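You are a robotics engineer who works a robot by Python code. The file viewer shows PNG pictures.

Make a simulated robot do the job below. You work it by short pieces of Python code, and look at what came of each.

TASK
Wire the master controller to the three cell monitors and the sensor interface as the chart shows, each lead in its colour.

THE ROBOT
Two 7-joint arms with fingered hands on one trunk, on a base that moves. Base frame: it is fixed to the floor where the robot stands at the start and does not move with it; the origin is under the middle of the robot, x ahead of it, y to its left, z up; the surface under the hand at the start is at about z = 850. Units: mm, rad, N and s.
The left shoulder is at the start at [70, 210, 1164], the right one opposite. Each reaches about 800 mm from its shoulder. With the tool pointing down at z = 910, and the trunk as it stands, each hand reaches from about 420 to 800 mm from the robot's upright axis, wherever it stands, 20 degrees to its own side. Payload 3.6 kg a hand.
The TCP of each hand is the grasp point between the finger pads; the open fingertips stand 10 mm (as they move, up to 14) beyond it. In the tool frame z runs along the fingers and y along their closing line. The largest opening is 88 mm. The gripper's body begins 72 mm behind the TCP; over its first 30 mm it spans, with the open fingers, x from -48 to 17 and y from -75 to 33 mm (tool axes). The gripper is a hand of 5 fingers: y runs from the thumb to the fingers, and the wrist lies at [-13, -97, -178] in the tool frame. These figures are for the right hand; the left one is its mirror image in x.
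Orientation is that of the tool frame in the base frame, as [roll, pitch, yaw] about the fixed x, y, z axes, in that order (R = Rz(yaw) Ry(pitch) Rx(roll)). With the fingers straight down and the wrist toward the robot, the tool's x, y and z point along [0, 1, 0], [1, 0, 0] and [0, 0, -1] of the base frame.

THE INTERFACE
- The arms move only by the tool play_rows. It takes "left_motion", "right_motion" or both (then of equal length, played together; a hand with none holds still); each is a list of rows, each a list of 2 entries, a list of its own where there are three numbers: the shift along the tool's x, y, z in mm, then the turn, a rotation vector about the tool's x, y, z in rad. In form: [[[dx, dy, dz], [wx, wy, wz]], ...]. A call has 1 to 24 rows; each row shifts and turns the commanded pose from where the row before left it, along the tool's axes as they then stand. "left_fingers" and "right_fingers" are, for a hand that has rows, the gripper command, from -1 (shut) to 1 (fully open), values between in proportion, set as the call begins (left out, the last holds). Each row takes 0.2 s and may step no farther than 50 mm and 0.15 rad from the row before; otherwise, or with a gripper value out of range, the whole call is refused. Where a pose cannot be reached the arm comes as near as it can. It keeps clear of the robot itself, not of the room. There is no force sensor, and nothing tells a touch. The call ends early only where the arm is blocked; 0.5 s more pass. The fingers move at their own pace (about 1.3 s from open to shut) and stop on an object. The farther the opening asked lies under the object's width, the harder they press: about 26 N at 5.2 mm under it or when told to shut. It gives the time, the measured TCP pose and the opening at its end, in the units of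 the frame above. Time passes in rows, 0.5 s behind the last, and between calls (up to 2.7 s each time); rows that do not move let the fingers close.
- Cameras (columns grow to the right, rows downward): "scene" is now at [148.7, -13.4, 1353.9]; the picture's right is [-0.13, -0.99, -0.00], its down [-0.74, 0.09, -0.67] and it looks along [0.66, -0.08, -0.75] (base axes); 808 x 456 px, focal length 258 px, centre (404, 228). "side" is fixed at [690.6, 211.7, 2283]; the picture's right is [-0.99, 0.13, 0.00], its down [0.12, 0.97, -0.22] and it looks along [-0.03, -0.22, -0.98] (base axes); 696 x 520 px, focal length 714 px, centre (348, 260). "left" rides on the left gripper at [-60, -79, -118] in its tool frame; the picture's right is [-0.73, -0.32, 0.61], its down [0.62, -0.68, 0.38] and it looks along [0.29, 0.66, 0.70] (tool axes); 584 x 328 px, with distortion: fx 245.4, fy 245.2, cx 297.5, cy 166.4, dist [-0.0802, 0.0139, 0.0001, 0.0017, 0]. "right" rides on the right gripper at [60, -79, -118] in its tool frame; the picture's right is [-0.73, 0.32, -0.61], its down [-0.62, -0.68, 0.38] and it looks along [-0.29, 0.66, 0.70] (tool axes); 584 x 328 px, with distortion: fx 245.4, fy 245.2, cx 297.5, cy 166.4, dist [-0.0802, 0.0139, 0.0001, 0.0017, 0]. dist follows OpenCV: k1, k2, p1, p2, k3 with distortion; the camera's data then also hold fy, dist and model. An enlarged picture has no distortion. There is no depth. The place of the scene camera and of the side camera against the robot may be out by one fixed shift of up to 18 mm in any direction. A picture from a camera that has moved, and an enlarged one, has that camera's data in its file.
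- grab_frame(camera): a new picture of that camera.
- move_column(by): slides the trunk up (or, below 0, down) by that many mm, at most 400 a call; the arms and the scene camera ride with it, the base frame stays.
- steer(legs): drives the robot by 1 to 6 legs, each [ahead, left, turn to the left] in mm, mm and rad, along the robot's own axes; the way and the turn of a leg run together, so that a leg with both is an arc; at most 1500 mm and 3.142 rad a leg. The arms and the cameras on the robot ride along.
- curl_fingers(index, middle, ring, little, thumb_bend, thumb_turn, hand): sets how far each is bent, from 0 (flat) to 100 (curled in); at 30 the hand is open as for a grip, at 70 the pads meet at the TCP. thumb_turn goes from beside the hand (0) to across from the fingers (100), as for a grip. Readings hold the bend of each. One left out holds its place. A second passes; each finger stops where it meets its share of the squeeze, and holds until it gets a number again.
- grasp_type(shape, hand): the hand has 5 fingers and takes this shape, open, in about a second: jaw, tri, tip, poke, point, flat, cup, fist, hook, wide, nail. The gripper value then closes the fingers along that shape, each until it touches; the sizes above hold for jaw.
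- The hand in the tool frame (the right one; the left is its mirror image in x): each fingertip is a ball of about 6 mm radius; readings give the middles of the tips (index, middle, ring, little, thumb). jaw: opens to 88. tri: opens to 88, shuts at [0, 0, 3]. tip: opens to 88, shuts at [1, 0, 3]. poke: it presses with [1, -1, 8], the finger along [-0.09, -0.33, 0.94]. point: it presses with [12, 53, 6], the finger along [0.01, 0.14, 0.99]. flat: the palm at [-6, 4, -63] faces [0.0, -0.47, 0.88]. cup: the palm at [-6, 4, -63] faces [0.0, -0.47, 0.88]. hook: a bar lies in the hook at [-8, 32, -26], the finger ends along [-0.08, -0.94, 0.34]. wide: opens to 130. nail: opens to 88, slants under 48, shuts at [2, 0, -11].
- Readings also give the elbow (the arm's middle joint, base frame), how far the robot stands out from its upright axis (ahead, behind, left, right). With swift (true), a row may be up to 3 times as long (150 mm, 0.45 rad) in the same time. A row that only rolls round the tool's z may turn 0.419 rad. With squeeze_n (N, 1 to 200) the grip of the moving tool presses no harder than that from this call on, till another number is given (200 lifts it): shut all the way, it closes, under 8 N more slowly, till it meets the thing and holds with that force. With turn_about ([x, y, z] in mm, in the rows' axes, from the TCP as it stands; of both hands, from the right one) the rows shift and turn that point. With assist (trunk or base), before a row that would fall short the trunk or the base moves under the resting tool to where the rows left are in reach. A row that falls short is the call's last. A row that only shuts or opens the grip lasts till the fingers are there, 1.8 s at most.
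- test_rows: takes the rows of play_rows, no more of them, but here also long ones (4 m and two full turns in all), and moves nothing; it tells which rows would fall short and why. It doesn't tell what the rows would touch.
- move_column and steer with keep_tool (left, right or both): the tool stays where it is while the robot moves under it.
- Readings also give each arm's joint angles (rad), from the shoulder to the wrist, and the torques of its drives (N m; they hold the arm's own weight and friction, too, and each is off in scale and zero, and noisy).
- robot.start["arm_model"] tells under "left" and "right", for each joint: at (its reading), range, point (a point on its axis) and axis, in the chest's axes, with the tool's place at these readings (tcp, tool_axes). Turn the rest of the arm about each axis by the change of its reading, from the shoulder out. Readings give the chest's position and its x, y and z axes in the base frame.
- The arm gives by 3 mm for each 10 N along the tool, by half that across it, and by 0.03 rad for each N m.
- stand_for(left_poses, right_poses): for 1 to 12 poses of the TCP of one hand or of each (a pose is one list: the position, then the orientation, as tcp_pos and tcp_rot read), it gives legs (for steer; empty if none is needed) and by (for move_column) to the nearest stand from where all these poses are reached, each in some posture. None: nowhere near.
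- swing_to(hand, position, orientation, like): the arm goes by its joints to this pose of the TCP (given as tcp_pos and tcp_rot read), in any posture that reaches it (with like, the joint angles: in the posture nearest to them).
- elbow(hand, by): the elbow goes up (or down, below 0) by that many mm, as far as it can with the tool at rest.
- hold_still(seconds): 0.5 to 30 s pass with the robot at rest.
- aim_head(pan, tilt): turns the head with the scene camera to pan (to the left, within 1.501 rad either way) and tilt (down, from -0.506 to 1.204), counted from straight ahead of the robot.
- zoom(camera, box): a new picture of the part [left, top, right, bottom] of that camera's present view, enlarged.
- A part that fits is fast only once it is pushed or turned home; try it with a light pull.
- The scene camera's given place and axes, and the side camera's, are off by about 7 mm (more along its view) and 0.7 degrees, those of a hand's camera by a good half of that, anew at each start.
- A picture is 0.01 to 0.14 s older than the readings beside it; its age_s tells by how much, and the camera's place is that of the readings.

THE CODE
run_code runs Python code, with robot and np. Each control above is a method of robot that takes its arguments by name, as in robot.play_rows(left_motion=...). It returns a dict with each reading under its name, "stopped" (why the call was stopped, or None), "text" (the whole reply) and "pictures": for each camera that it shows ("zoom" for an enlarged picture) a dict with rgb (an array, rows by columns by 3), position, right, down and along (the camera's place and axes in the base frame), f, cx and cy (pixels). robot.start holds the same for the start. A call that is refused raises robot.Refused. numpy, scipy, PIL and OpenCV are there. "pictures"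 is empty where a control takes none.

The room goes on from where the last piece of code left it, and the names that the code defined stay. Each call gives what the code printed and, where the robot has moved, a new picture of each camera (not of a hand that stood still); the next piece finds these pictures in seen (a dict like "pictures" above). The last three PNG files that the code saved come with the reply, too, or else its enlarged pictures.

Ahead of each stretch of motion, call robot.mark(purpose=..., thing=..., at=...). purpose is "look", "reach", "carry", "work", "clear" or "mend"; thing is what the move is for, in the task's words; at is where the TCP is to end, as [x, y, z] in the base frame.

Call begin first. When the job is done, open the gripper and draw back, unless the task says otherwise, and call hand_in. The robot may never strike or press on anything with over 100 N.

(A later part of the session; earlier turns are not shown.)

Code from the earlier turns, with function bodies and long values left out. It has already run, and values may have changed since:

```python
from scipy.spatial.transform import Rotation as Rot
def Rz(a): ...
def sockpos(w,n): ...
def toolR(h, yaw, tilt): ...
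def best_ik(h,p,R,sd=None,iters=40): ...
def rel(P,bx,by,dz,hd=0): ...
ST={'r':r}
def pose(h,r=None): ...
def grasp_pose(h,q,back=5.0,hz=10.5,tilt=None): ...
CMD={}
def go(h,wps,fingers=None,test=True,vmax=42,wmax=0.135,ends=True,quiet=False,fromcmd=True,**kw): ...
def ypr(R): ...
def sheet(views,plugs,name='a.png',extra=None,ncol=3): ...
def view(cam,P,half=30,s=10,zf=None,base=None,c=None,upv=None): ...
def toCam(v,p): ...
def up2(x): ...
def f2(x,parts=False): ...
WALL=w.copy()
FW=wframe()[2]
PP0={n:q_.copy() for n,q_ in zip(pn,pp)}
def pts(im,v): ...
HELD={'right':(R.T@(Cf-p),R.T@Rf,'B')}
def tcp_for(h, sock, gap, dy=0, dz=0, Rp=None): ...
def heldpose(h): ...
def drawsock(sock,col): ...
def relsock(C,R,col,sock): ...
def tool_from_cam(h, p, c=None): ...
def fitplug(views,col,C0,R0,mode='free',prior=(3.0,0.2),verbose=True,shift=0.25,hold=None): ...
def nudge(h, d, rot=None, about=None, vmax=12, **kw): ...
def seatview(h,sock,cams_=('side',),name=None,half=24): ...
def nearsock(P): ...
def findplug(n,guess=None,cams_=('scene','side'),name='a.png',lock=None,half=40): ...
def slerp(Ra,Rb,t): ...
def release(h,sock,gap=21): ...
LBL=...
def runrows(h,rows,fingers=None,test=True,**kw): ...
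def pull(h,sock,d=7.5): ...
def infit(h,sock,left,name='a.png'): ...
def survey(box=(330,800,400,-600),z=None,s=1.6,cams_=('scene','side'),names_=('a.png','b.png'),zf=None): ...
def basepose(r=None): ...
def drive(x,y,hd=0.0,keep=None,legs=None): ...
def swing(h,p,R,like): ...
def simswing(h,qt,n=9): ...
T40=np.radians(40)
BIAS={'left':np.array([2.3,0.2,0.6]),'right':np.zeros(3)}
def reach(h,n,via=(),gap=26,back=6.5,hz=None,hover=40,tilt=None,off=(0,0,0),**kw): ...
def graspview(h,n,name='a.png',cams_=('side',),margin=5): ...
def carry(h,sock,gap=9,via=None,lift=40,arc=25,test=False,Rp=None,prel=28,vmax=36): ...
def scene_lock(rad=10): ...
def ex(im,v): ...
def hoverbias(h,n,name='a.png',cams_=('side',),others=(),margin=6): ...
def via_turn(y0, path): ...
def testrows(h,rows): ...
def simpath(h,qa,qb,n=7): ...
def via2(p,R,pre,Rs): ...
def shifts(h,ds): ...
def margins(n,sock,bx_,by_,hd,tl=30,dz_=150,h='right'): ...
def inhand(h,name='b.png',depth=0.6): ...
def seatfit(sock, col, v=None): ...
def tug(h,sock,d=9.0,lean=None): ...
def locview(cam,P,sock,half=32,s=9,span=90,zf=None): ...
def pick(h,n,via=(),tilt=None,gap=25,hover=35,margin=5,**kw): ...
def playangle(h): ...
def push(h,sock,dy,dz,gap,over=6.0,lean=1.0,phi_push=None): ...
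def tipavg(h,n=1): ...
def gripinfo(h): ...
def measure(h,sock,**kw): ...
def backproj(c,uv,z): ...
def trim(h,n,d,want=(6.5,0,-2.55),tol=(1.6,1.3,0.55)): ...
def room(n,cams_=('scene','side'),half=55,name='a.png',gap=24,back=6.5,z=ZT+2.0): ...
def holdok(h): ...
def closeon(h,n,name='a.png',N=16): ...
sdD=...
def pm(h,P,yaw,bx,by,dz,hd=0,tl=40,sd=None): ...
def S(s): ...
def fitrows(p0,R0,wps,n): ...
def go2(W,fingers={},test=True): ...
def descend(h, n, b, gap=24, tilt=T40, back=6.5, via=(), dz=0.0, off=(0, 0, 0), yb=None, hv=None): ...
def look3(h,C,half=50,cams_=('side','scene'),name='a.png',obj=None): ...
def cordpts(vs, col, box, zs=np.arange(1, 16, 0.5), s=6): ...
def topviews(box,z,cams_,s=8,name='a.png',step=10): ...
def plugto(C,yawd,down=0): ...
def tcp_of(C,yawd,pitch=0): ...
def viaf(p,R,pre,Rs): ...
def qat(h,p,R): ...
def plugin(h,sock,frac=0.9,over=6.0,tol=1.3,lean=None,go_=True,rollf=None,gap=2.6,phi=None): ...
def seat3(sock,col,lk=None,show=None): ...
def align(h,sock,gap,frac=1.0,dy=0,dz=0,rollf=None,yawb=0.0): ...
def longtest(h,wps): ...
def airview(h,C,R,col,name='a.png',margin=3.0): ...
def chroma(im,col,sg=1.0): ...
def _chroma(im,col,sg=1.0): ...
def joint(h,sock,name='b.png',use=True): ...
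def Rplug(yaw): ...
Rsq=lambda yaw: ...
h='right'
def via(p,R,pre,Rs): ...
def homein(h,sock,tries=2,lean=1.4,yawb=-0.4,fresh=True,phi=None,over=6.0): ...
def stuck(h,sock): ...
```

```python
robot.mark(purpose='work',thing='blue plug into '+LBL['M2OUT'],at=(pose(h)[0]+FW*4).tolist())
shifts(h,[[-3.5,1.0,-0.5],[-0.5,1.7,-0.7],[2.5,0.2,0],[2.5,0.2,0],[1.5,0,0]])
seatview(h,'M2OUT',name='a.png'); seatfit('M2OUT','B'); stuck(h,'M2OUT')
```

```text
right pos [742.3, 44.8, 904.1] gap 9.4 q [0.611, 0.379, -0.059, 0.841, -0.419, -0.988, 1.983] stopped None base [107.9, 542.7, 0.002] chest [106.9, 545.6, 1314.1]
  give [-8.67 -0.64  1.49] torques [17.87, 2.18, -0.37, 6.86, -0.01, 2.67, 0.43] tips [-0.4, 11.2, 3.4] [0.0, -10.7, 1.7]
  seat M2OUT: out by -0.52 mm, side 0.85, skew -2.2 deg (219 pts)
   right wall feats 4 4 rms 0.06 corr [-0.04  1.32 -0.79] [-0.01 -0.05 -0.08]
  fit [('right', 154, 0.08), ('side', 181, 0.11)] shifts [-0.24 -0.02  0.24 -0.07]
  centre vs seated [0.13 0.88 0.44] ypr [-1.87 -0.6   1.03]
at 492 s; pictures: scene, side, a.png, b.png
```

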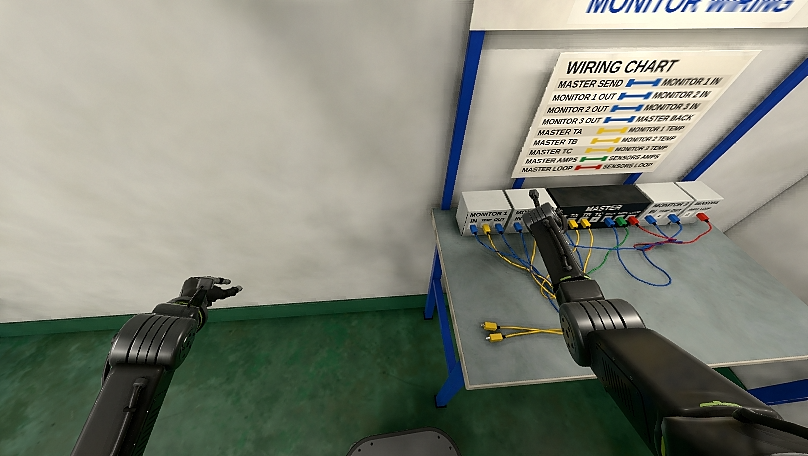

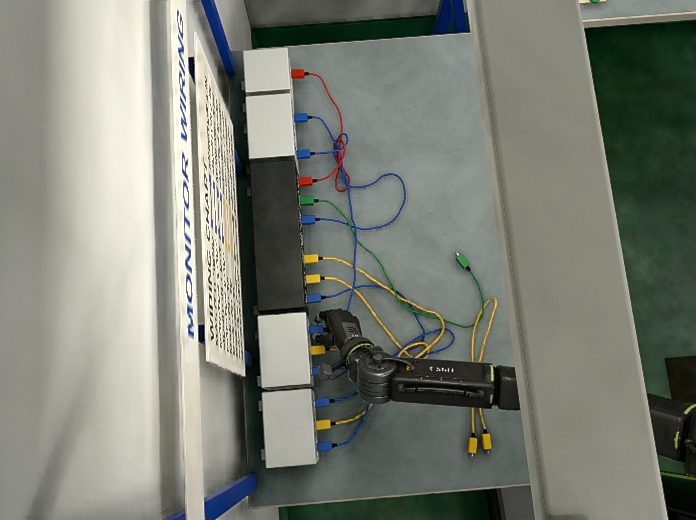

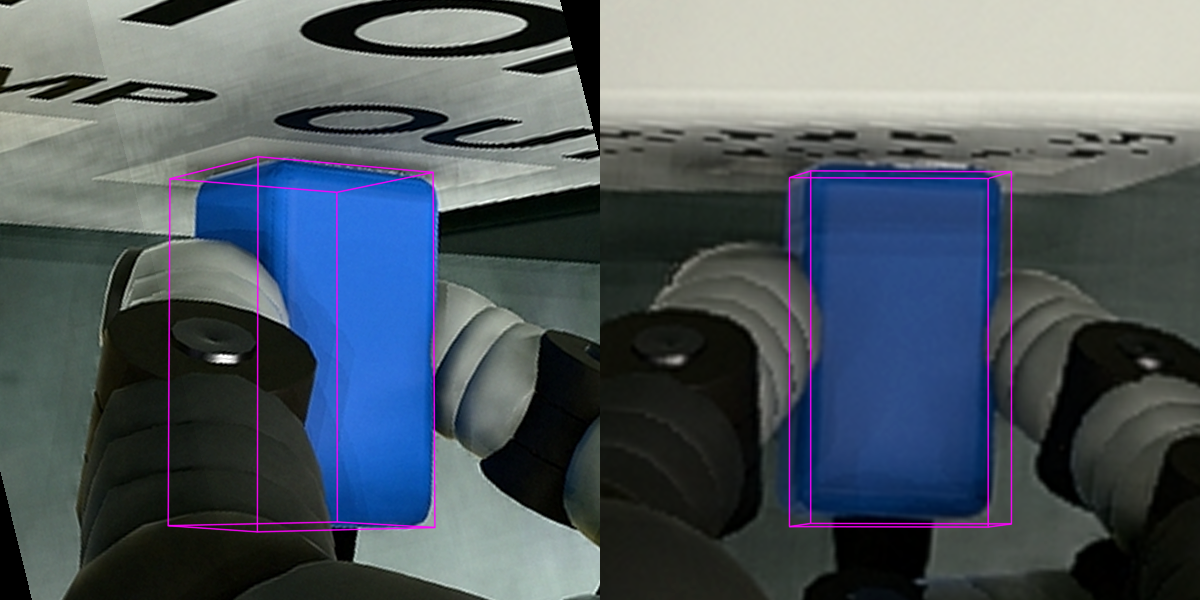

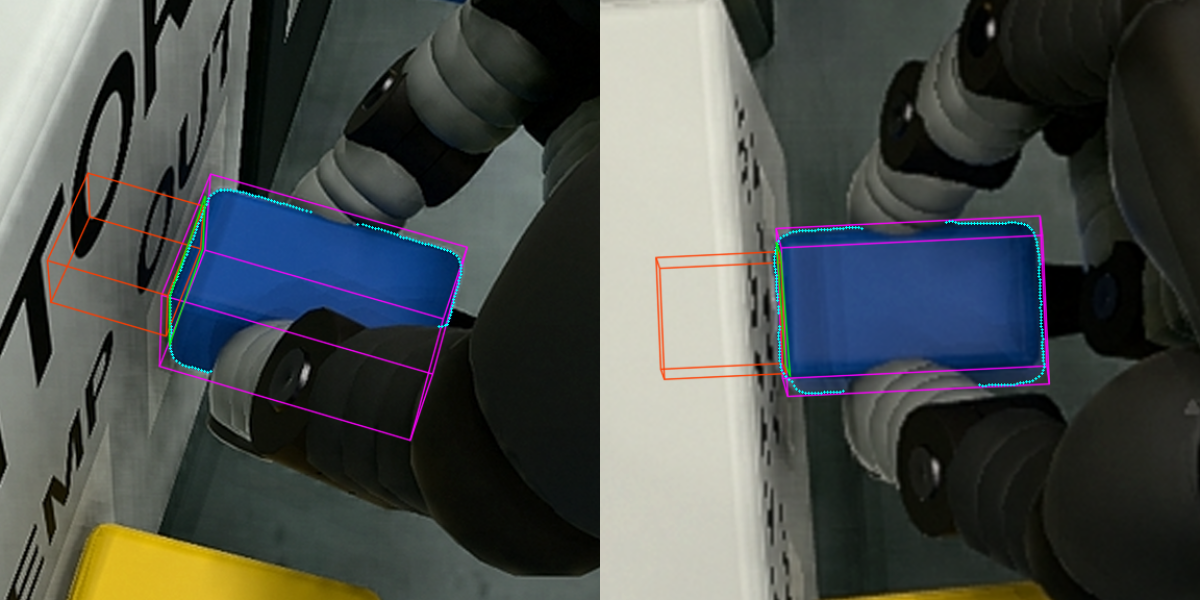

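```python
tug(h,'M2OUT',d=11.5,lean=3.0)
lk=scene_lock(); findplug('Gb',name='a.png',lock=lk)
q=PP0['Gb']; Rg=toolR(h,q[2]+np.radians(2),T40); p,R=CMD[h]; Pg,_=grasp_pose(h,q,6.2,9.0,T40)
via0=[(p-FW*4.5+[0,0,18],R),(p-FW*24+[0,0,42],R)]; mid=(np.array([560,-10,945.]),slerp(R,Rg,0.6))
ok=go(h,via0+[mid,(Pg+[0,0,28],Rg),(Pg,Rg),(Pg+[30,0,45],Rg)],test='only')
```

```text
right pos [741.1, 43.8, 903.9] gap 9.3 q [0.571, 0.387, -0.047, 0.904, -0.403, -1.0, 1.969] stopped None base [108.1, 542.7, 0.004] chest [111.3, 547.7, 1315.3]
  give [1.68 1.3  1.29] torques [11.03, 5.3, 1.44, 3.76, -0.18, -0.13, 0.11] tips [1.5, 9.3, 2.0] [2.6, -11.6, 1.6]
  seat M2OUT: out by -0.50 mm, side 0.84, skew -2.3 deg (211 pts)
  scene feats 30 rms 0.06 corr [ 0.14 -0.22 -0.15] [-0.02 -0.   -0.01]
  no outline scene
  fit [('side', 240, 0.04)] shifts [-0.01 -0.  ]
Gb [434.7  -61.66 857.38] yaw -61.5 | free fit [434.69 -61.62 857.42] [-61.79   1.27  -0.31]
13 every row is in reach
right fingertips at the last pose, as now bent (base frame): [[453.0, -63.0, 904.0], [443.0, -22.0, 939.0], [436.0, -9.0, 935.0], [433.0, 1.0, 932.0], [472.0, -52.0, 905.0]]
at 493 s; pictures: scene, side, c.png, a.png
```

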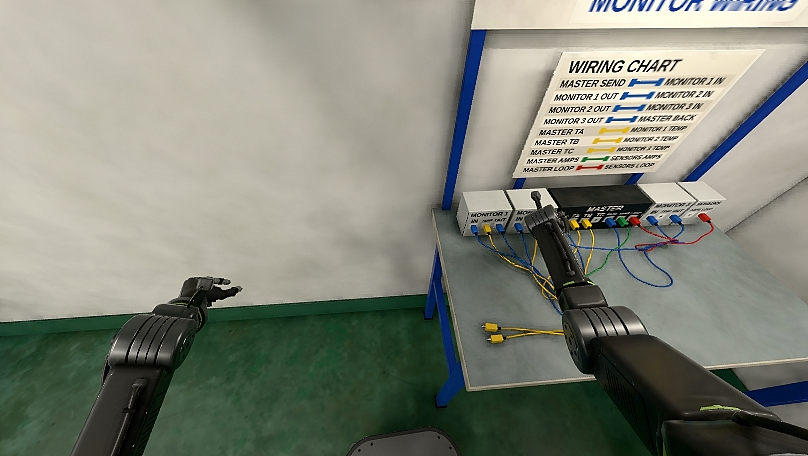

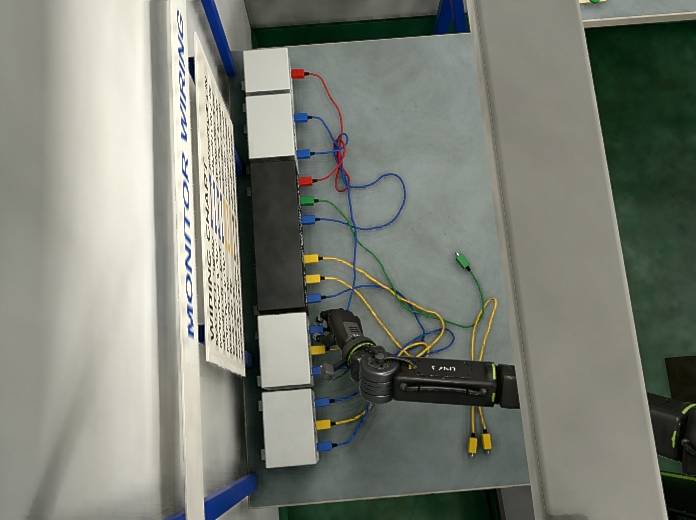

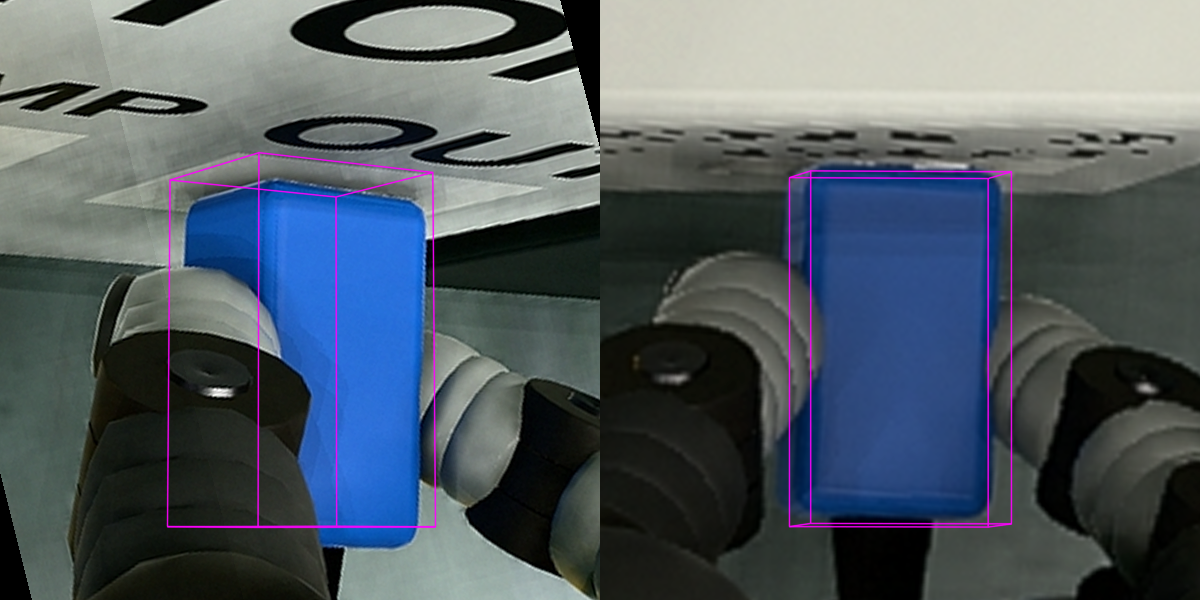

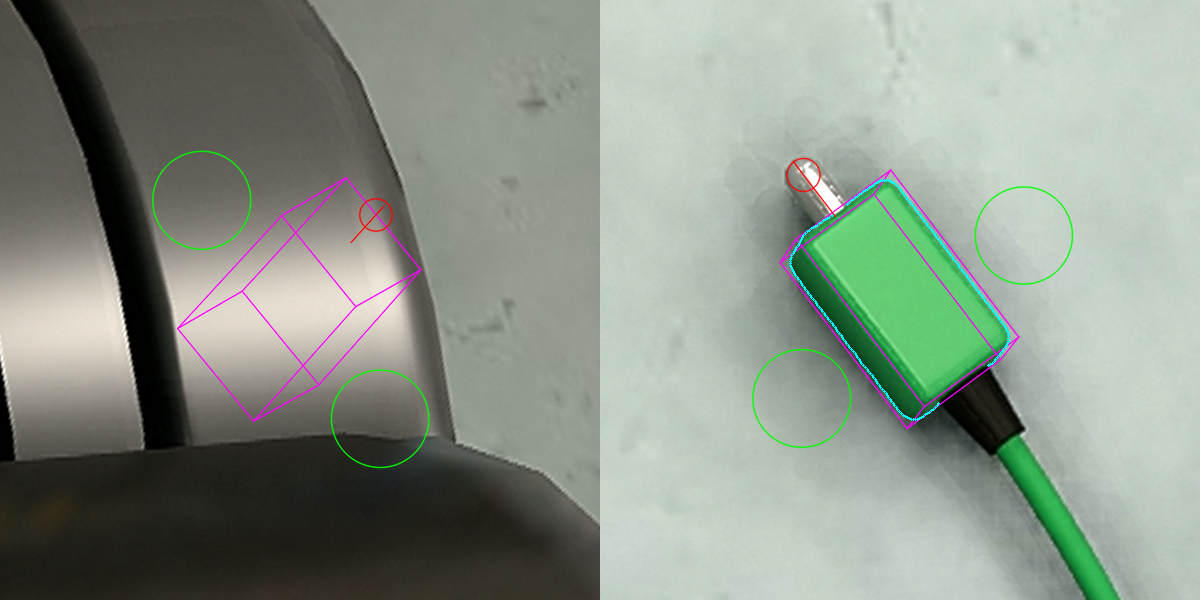

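```python
via=release(h,'M2OUT')
descend(h,'Gb',np.array([-0.6,2.2,-1.0]),gap=25,via=via+[mid],yb=np.radians(2),dz=-0.6,back=6.0)
d=graspview(h,'Gb'); print(ST['r']['right_joint angles']); seatfit('M2OUT','B')
bx,by=basepose()[:2]; qn=np.array(ST['r']['right_joint angles'])
for P in ([540,-90,920],[580,-60,925],[560,-120,920]):
  for yaw in (-65,-78):
    out=[]
    for roll in (0,15,30):
        Rt=Rz(np.radians(yaw))@Rot.from_euler('x',roll,degrees=True).as_matrix()@toolR(h,0,T40)
        out.append(round(float(best_ik(h,rel(P,bx,by,150,0),Rt,[qn]+sdD)[0]),2))
    print(P,yaw,out)
```

```text
released gap 23.5 [739.1, 43.8, 902.6]
right pos [431.1, -56.6, 862.3] gap 26.6 q [0.115, 0.065, 0.749, 1.459, -0.895, -1.253, 2.241] stopped None base [107.9, 542.7, 0.002] chest [110.2, 545.8, 1315.3]
  fit [('right', 209, 0.06)] shifts [-0. -0.]
  plug in tool [1.5  1.37 6.68] | plug minus TCP (plug axes) [ 5.5  -1.17 -4.14] | seen minus known [-2.11 -1.37 -0.27] dyaw 0.1
[0.115, 0.065, 0.749, 1.459, -0.895, -1.253, 2.241]
  seat M2OUT: out by -0.31 mm, side 0.14, skew -0.5 deg (303 pts)
[540, -90, 920] -65 [0.35, 0.41, 0.4]
[540, -90, 920] -78 [0.17, 0.36, 0.41]
[580, -60, 925] -65 [0.28, 0.38, 0.35]
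[580, -60, 925] -78 [0.06, 0.29, 0.37]
[560, -120, 920] -65 [0.32, 0.44, 0.48]
[560, -120, 920] -78 [-1.0, 0.31, 0.47]
at 497 s; pictures: scene, right, side, a.png
```

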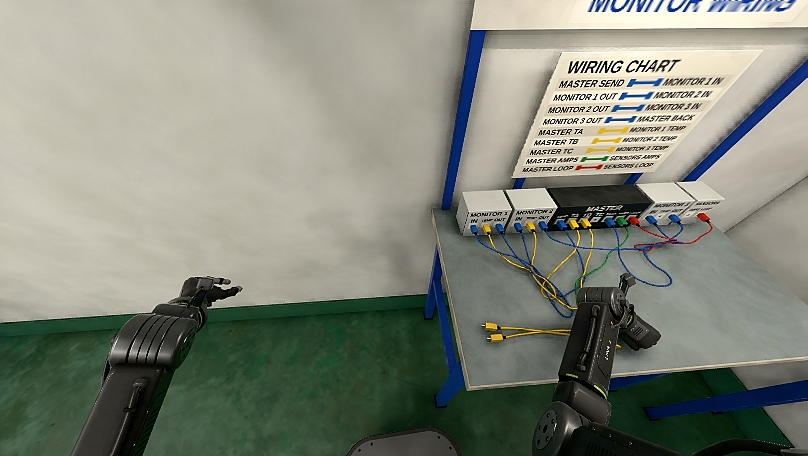

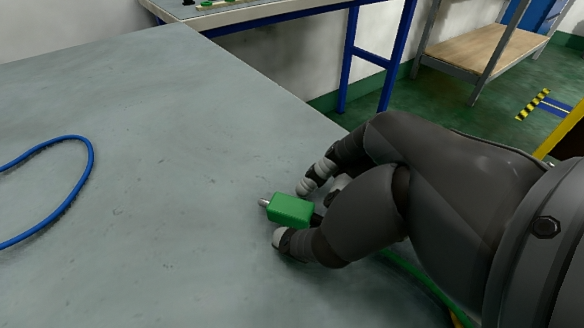

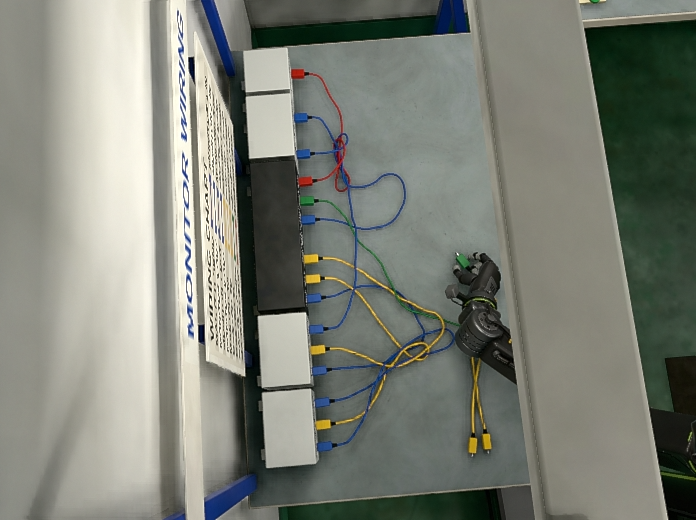

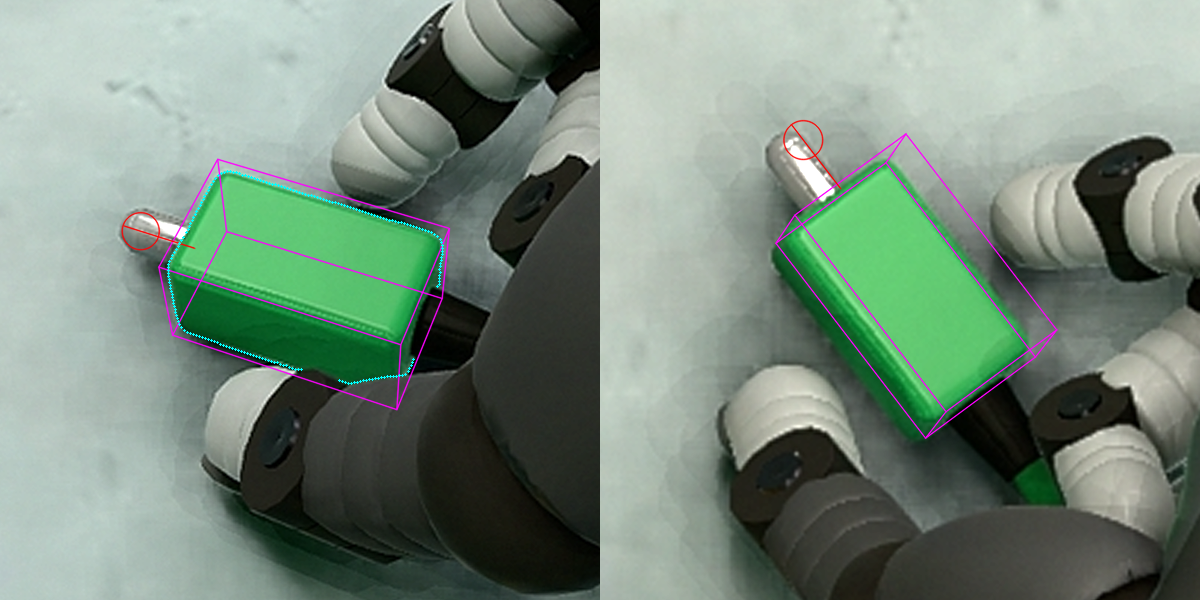

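```python
trim(h,'Gb',d,want=(7.0,0.0,-1.4),tol=(1.2,1.0,0.5))
d=graspview(h,'Gb')
if abs(d[0]-7)<1.6 and abs(d[1])<1.6 and -2.2<d[2]<-0.4: closeon(h,'Gb',name='b.png',N=23)
```

```text
err [-0.5   1.43  1.9 ] [-0.13 -0.21  0.34] 1 rows
  fit [('right', 210, 0.04)] shifts [-0. -0.]
  plug in tool [ 3.96 -0.06  6.1 ] | plug minus TCP (plug axes) [ 6.95  0.33 -2.11] | seen minus known [-1.36 -0.4   0.05] dyaw 0.1
gap 11.3 tips [0.7, 11.9, 3.3] [0.6, -8.7, 2.6] pos [429.7, -56.8, 859.5] None
  fit [('right', 190, 0.04)] shifts [0. 0.]
  held [4.41 1.54 5.57] was [ 3.96 -0.06  6.1 ] turned [ 1.38 -0.07  1.57]
  tips in plug axes: index [ -4.21 -10.41  -0.41] thumb [-4.91 10.19 -0.43] play 1.3 gap 11.3
at 500 s; pictures: scene, right, side, a.png, b.png
```

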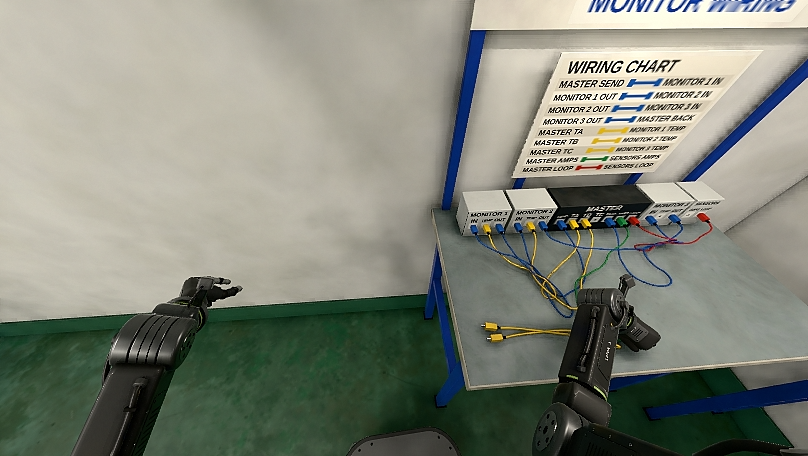

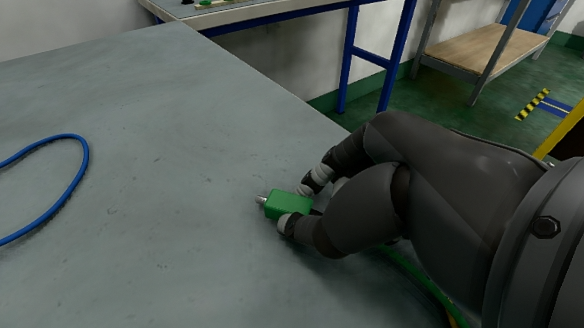

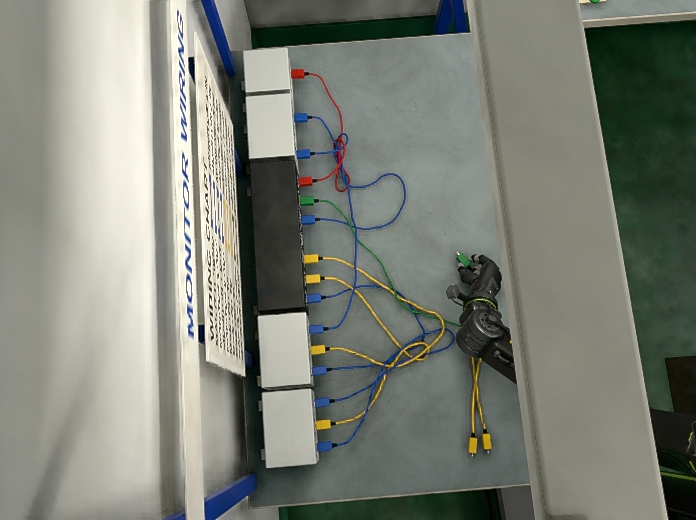

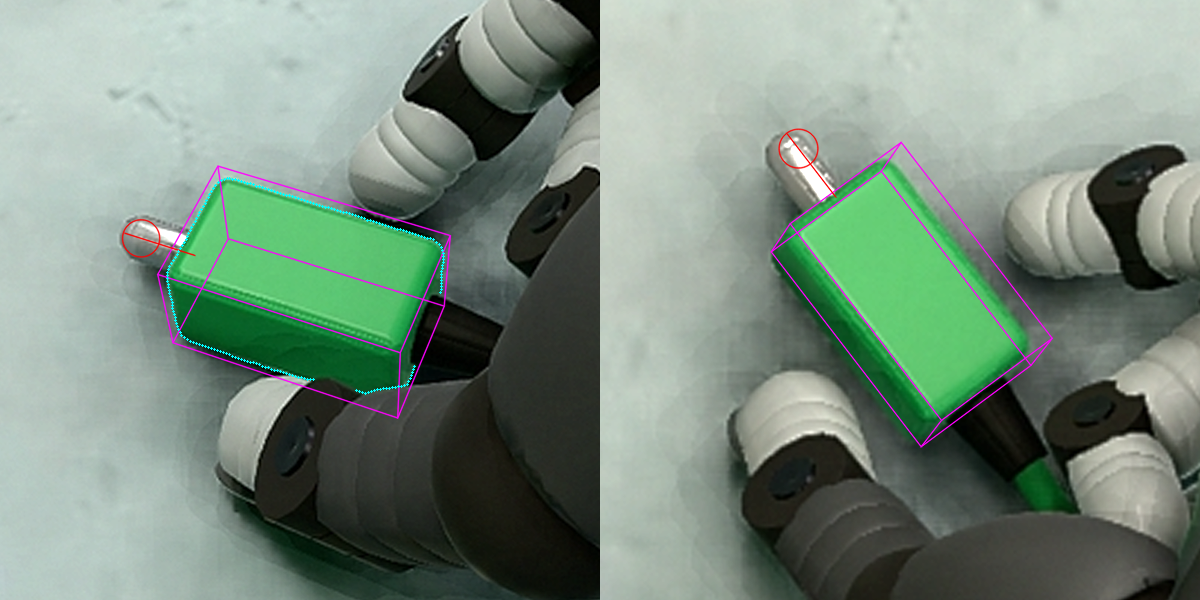

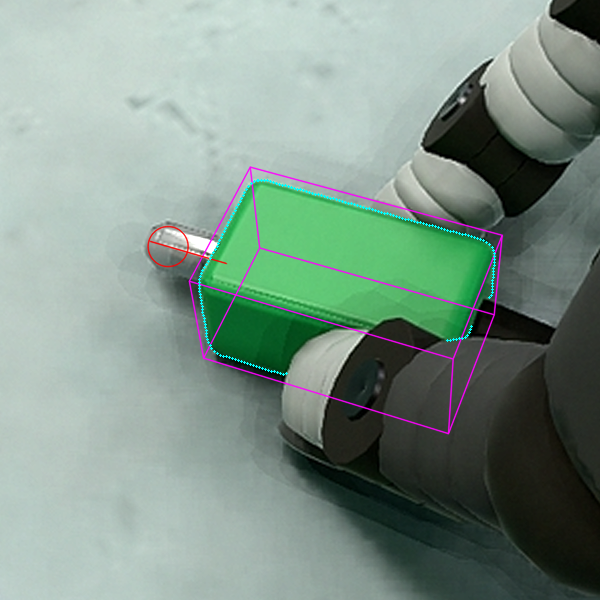

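```python
holdok(h); p,R=CMD[h]; Ps,Rs=tcp_for(h,'SA',8)
robot.mark(purpose='carry',thing='green lead to '+LBL['SA'],at=Ps.tolist())
R1=Rz(np.radians(-77))@Rot.from_euler('x',20,degrees=True).as_matrix()@HELD[h][1].T
go(h,[(p+[5,-3,24],R),(np.array([490,-85,910.]),slerp(R,R1,0.5)),(np.array([552,-105,922.]),R1)],vmax=30)
t=np.array(ST['r']['right_fingertips']); assert np.linalg.norm(t[0]-t[4])>19 and t[0][1]>5
drive(105,265,0); CMD['right']=pose('right'); CMD['left']=pose('left'); print(CMD['right'][0])
inhand(h,name='a.png'); gripinfo(h)
o=survey(cams_=('side',),names_=('b.png',))
```

```text
right pos [550.7, -103.8, 922.4] gap 11.5 q [0.661, 0.22, 0.915, 1.011, -1.025, -1.286, 2.459] stopped None base [107.9, 542.7, 0.002] chest [111.0, 546.1, 1314.8]
  err [-1.3  1.2  0.4] [-0.27  0.09  0.01] 6 rows
base [105.9 263.5] heading 0.24 stopped None
   left reading-cmd [-2.43 -2.09 -0.7 ]
   right reading-cmd [-2.73 -1.09 -1.5 ]
[ 547.4 -385.2  920.5]
  fit [('right', 193, 0.03)] shifts [0. 0.]
  held [4.39 1.2  5.72] was [4.41 1.54 5.57] turned [ 0.23 -2.45 -0.91]
  tips in plug axes: index [ -5.51 -10.65  -0.24] thumb [-5.33 11.78 -0.02] play 2.1 gap 13.4
at 505 s; pictures: scene, right, left, side, a.png, b.png
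```

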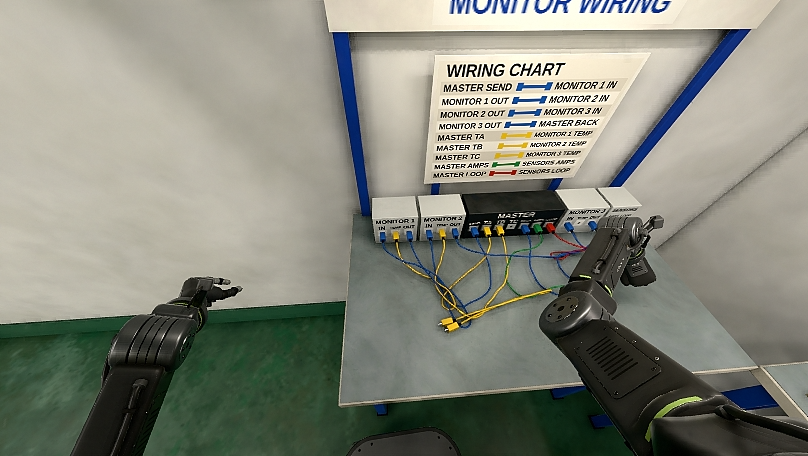

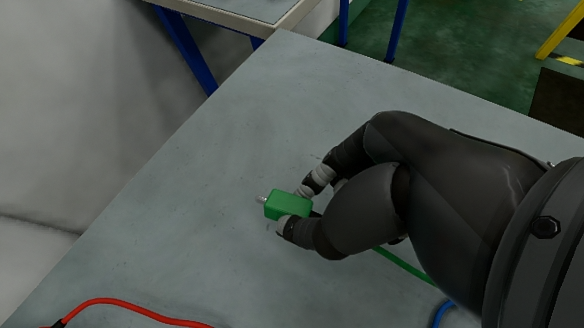

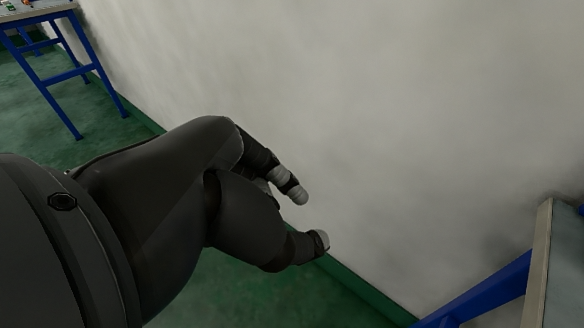

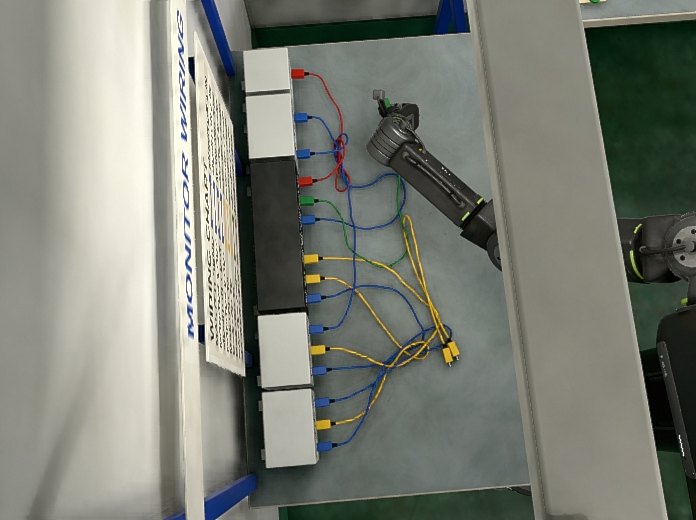

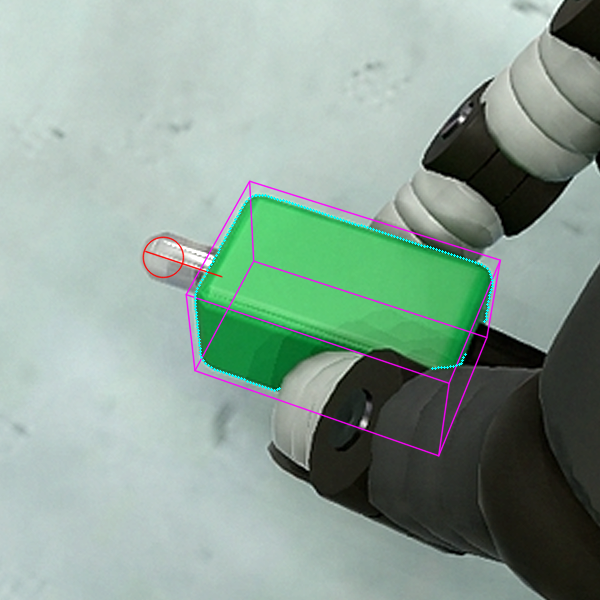

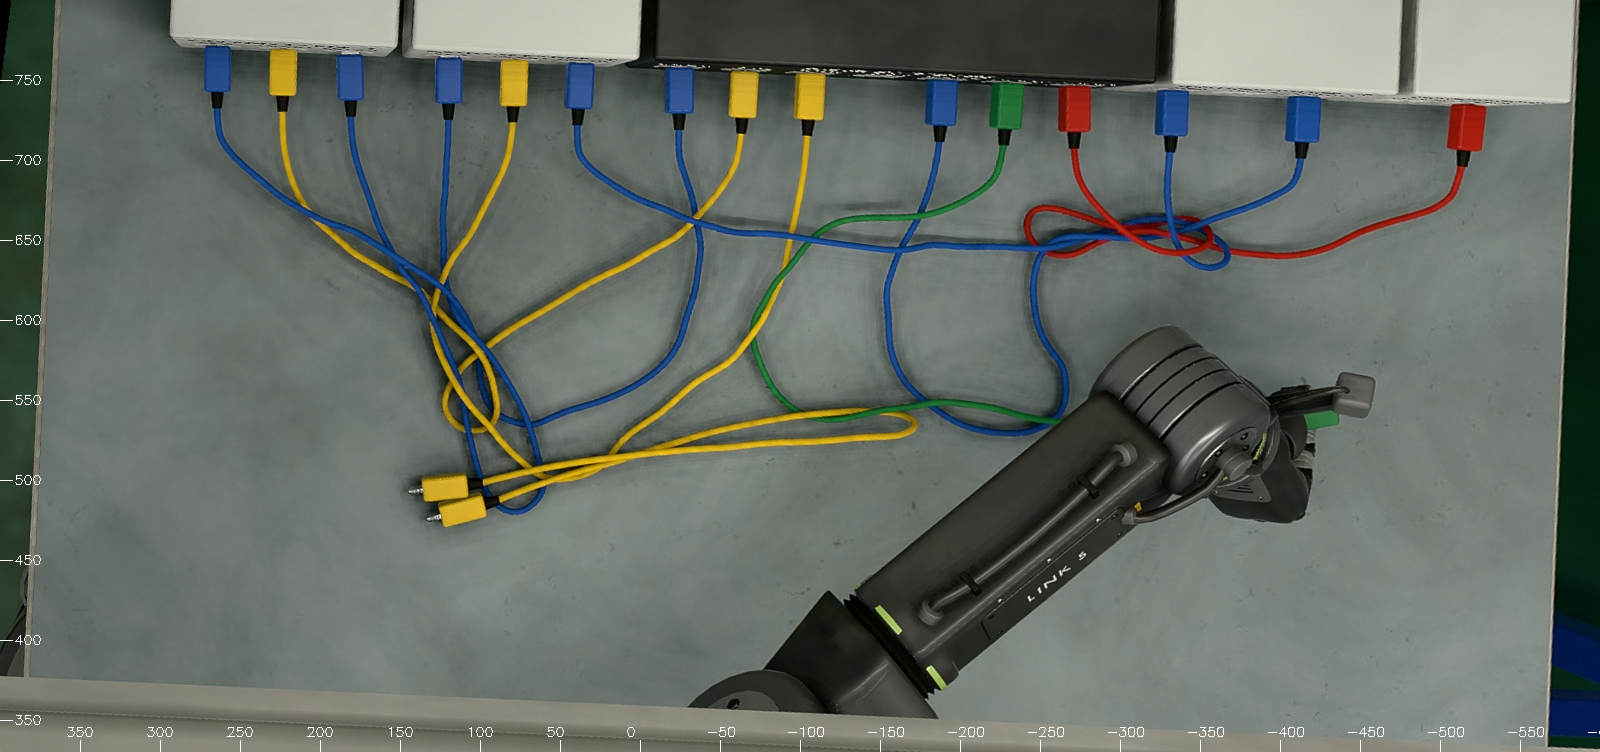

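```python
holdok(h)
drive(105,85,0); CMD['right']=pose('right'); CMD['left']=pose('left'); print(CMD['right'][0])
inhand(h,name='a.png'); gripinfo(h)
o=survey(cams_=('side',),names_=('b.png',))
```

```text
base [106.5  84.6] heading 0.38 stopped None
   left reading-cmd [-0.21  3.18 -1.  ]
   right reading-cmd [-2.26  0.84  1.2 ]
[ 547.3 -562.2  921.7]
  fit [('right', 195, 0.05)] shifts [-0. -0.]
  held [4.03 0.78 5.73] was [4.39 1.2  5.72] turned [ 1.63 -4.55  1.86]
  tips in plug axes: index [ -5.55 -10.87   0.74] thumb [-4.87 12.95  0.53] play 1.5 gap 12.8
at 512 s; pictures: scene, right, left, side, a.png, b.png
```

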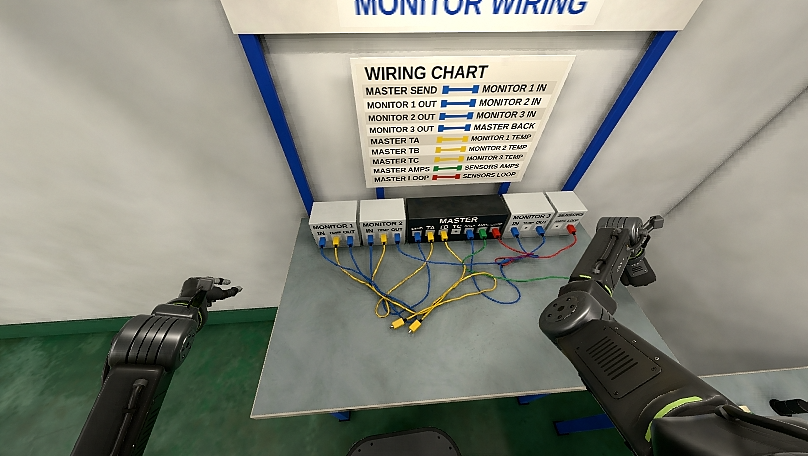

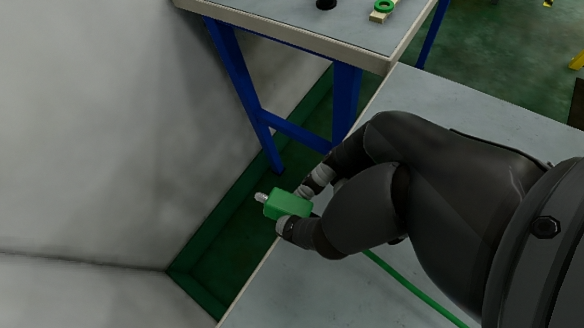

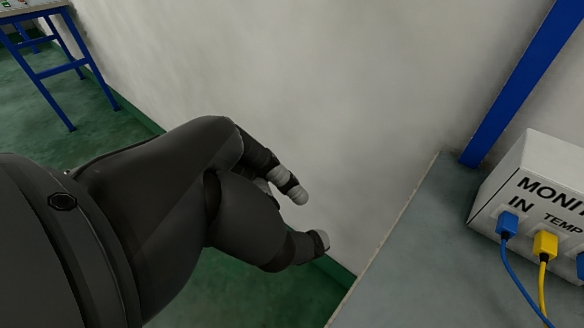

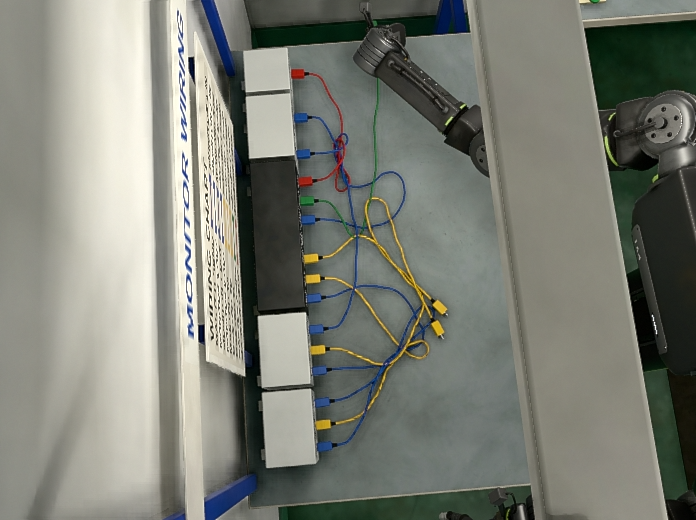

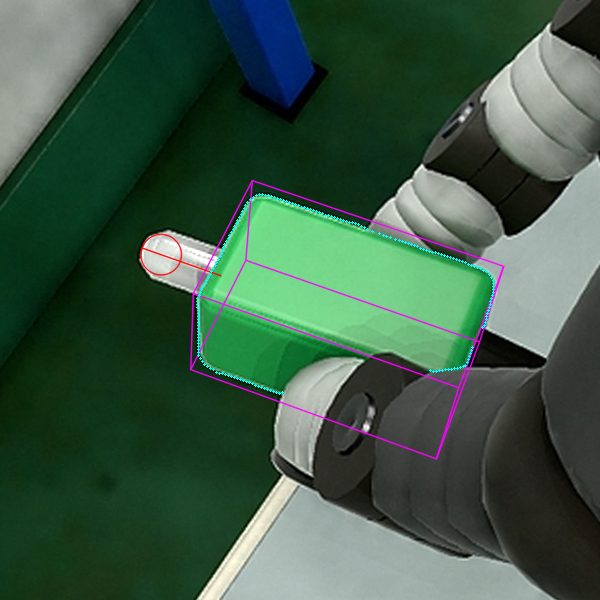

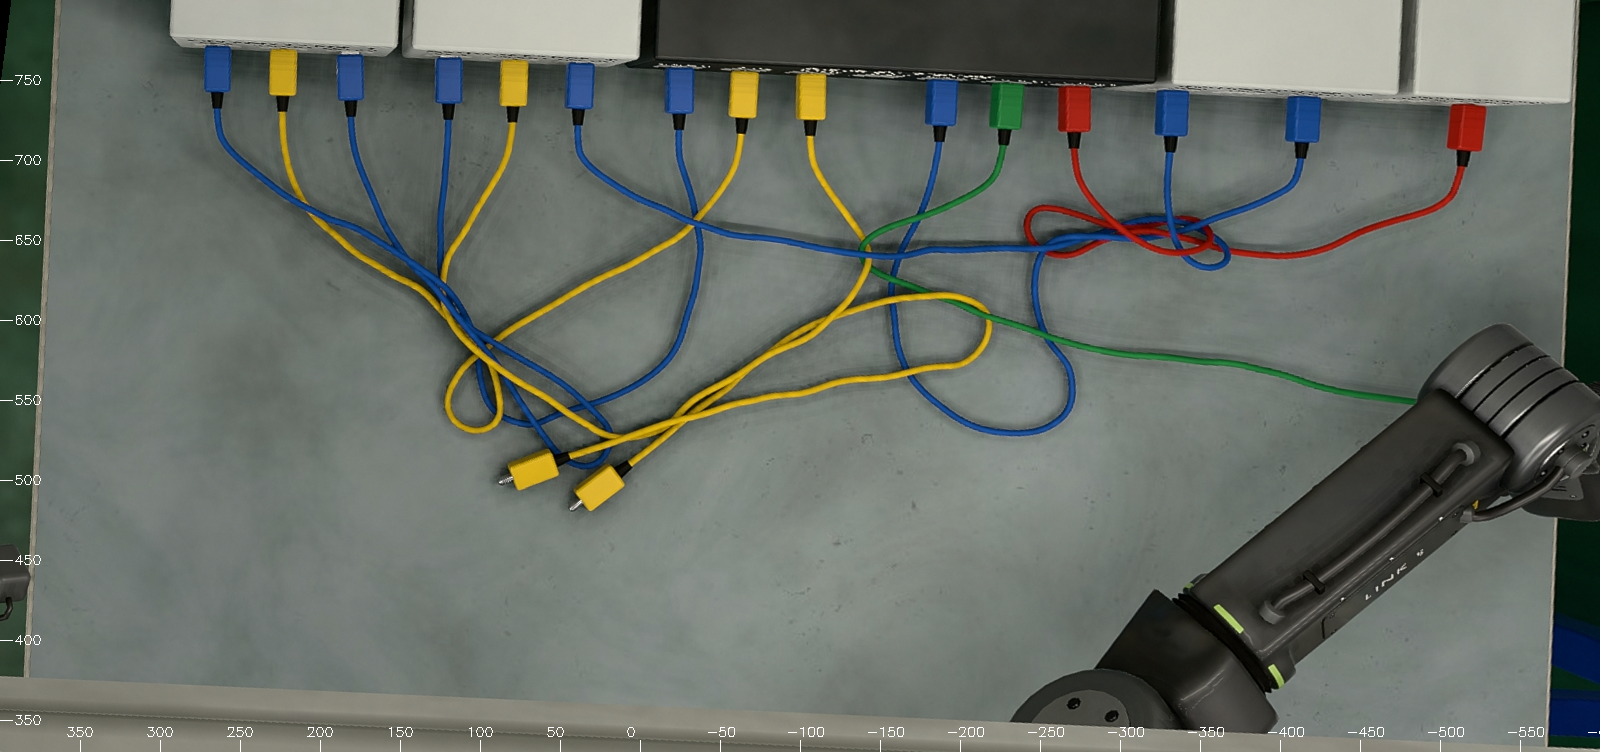

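```python
holdok(h)
def via(p,R,pre,Rs): return [(np.array([590,-510,928.]),slerp(R,Rs,0.45)),(np.array([645,-468,922.]),slerp(R,Rs,0.9))]
BIAS['right']=np.array([0.5,0.3,0.3])
carry(h,'SA',gap=8,via=via,prel=20,vmax=28)
e,a=measure(h,'SA',prior=(1.2,0.14),margin=3.5,depth=0.5); e,a=joint(h,'SA'); print(ST['r']['right_fingertips'][0],ST['r']['right_fingertips'][4])
```

```text
right pos [697.8, -453.1, 903.0] gap 12.1 q [0.466, 0.274, 0.375, 1.054, -0.515, -0.874, 1.567] stopped None base [106.5, 84.7, 0.006] chest [107.6, 87.2, 1314.2]
   right wall feats 7 7 rms 0.05 corr [-1.7   0.86 -0.62] [ 0.   -0.16 -0.01]
  as held: [-7.41  1.7   0.59] [ 0.02 -0.05  0.11]
  fit [('right', 192, 0.05)] shifts [0. 0.]
  TIP vs socket [-6.94  0.59  2.25] ypr [-3.42 -3.87 -3.63] | moved in hand [ 0.55 -0.27  0.2 ] turned [-3.86 -3.71 -3.56]
  tips in plug axes: index [ -3.52 -10.93   0.74] thumb [-4.56 11.34  1.56] play 2.6 gap 12.1
  fit [('right', 192, 0.09), ('side', 211, 0.1)] shifts [-0.17  0.15  0.1  -0.21]
  JOINT tip vs socket [-6.98  2.92  5.11] ypr [ -3.65  -3.24 -11.41]
  tips in plug axes: index [ -3.47 -12.7   -4.32] thumb [-4.59  9.25 -0.5 ] play -1.2 gap 12.1
[1.4, 11.2, 3.1] [1.9, -11.1, 2.8]
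at 516 s; pictures: scene, right, side, a.png, b.png
```

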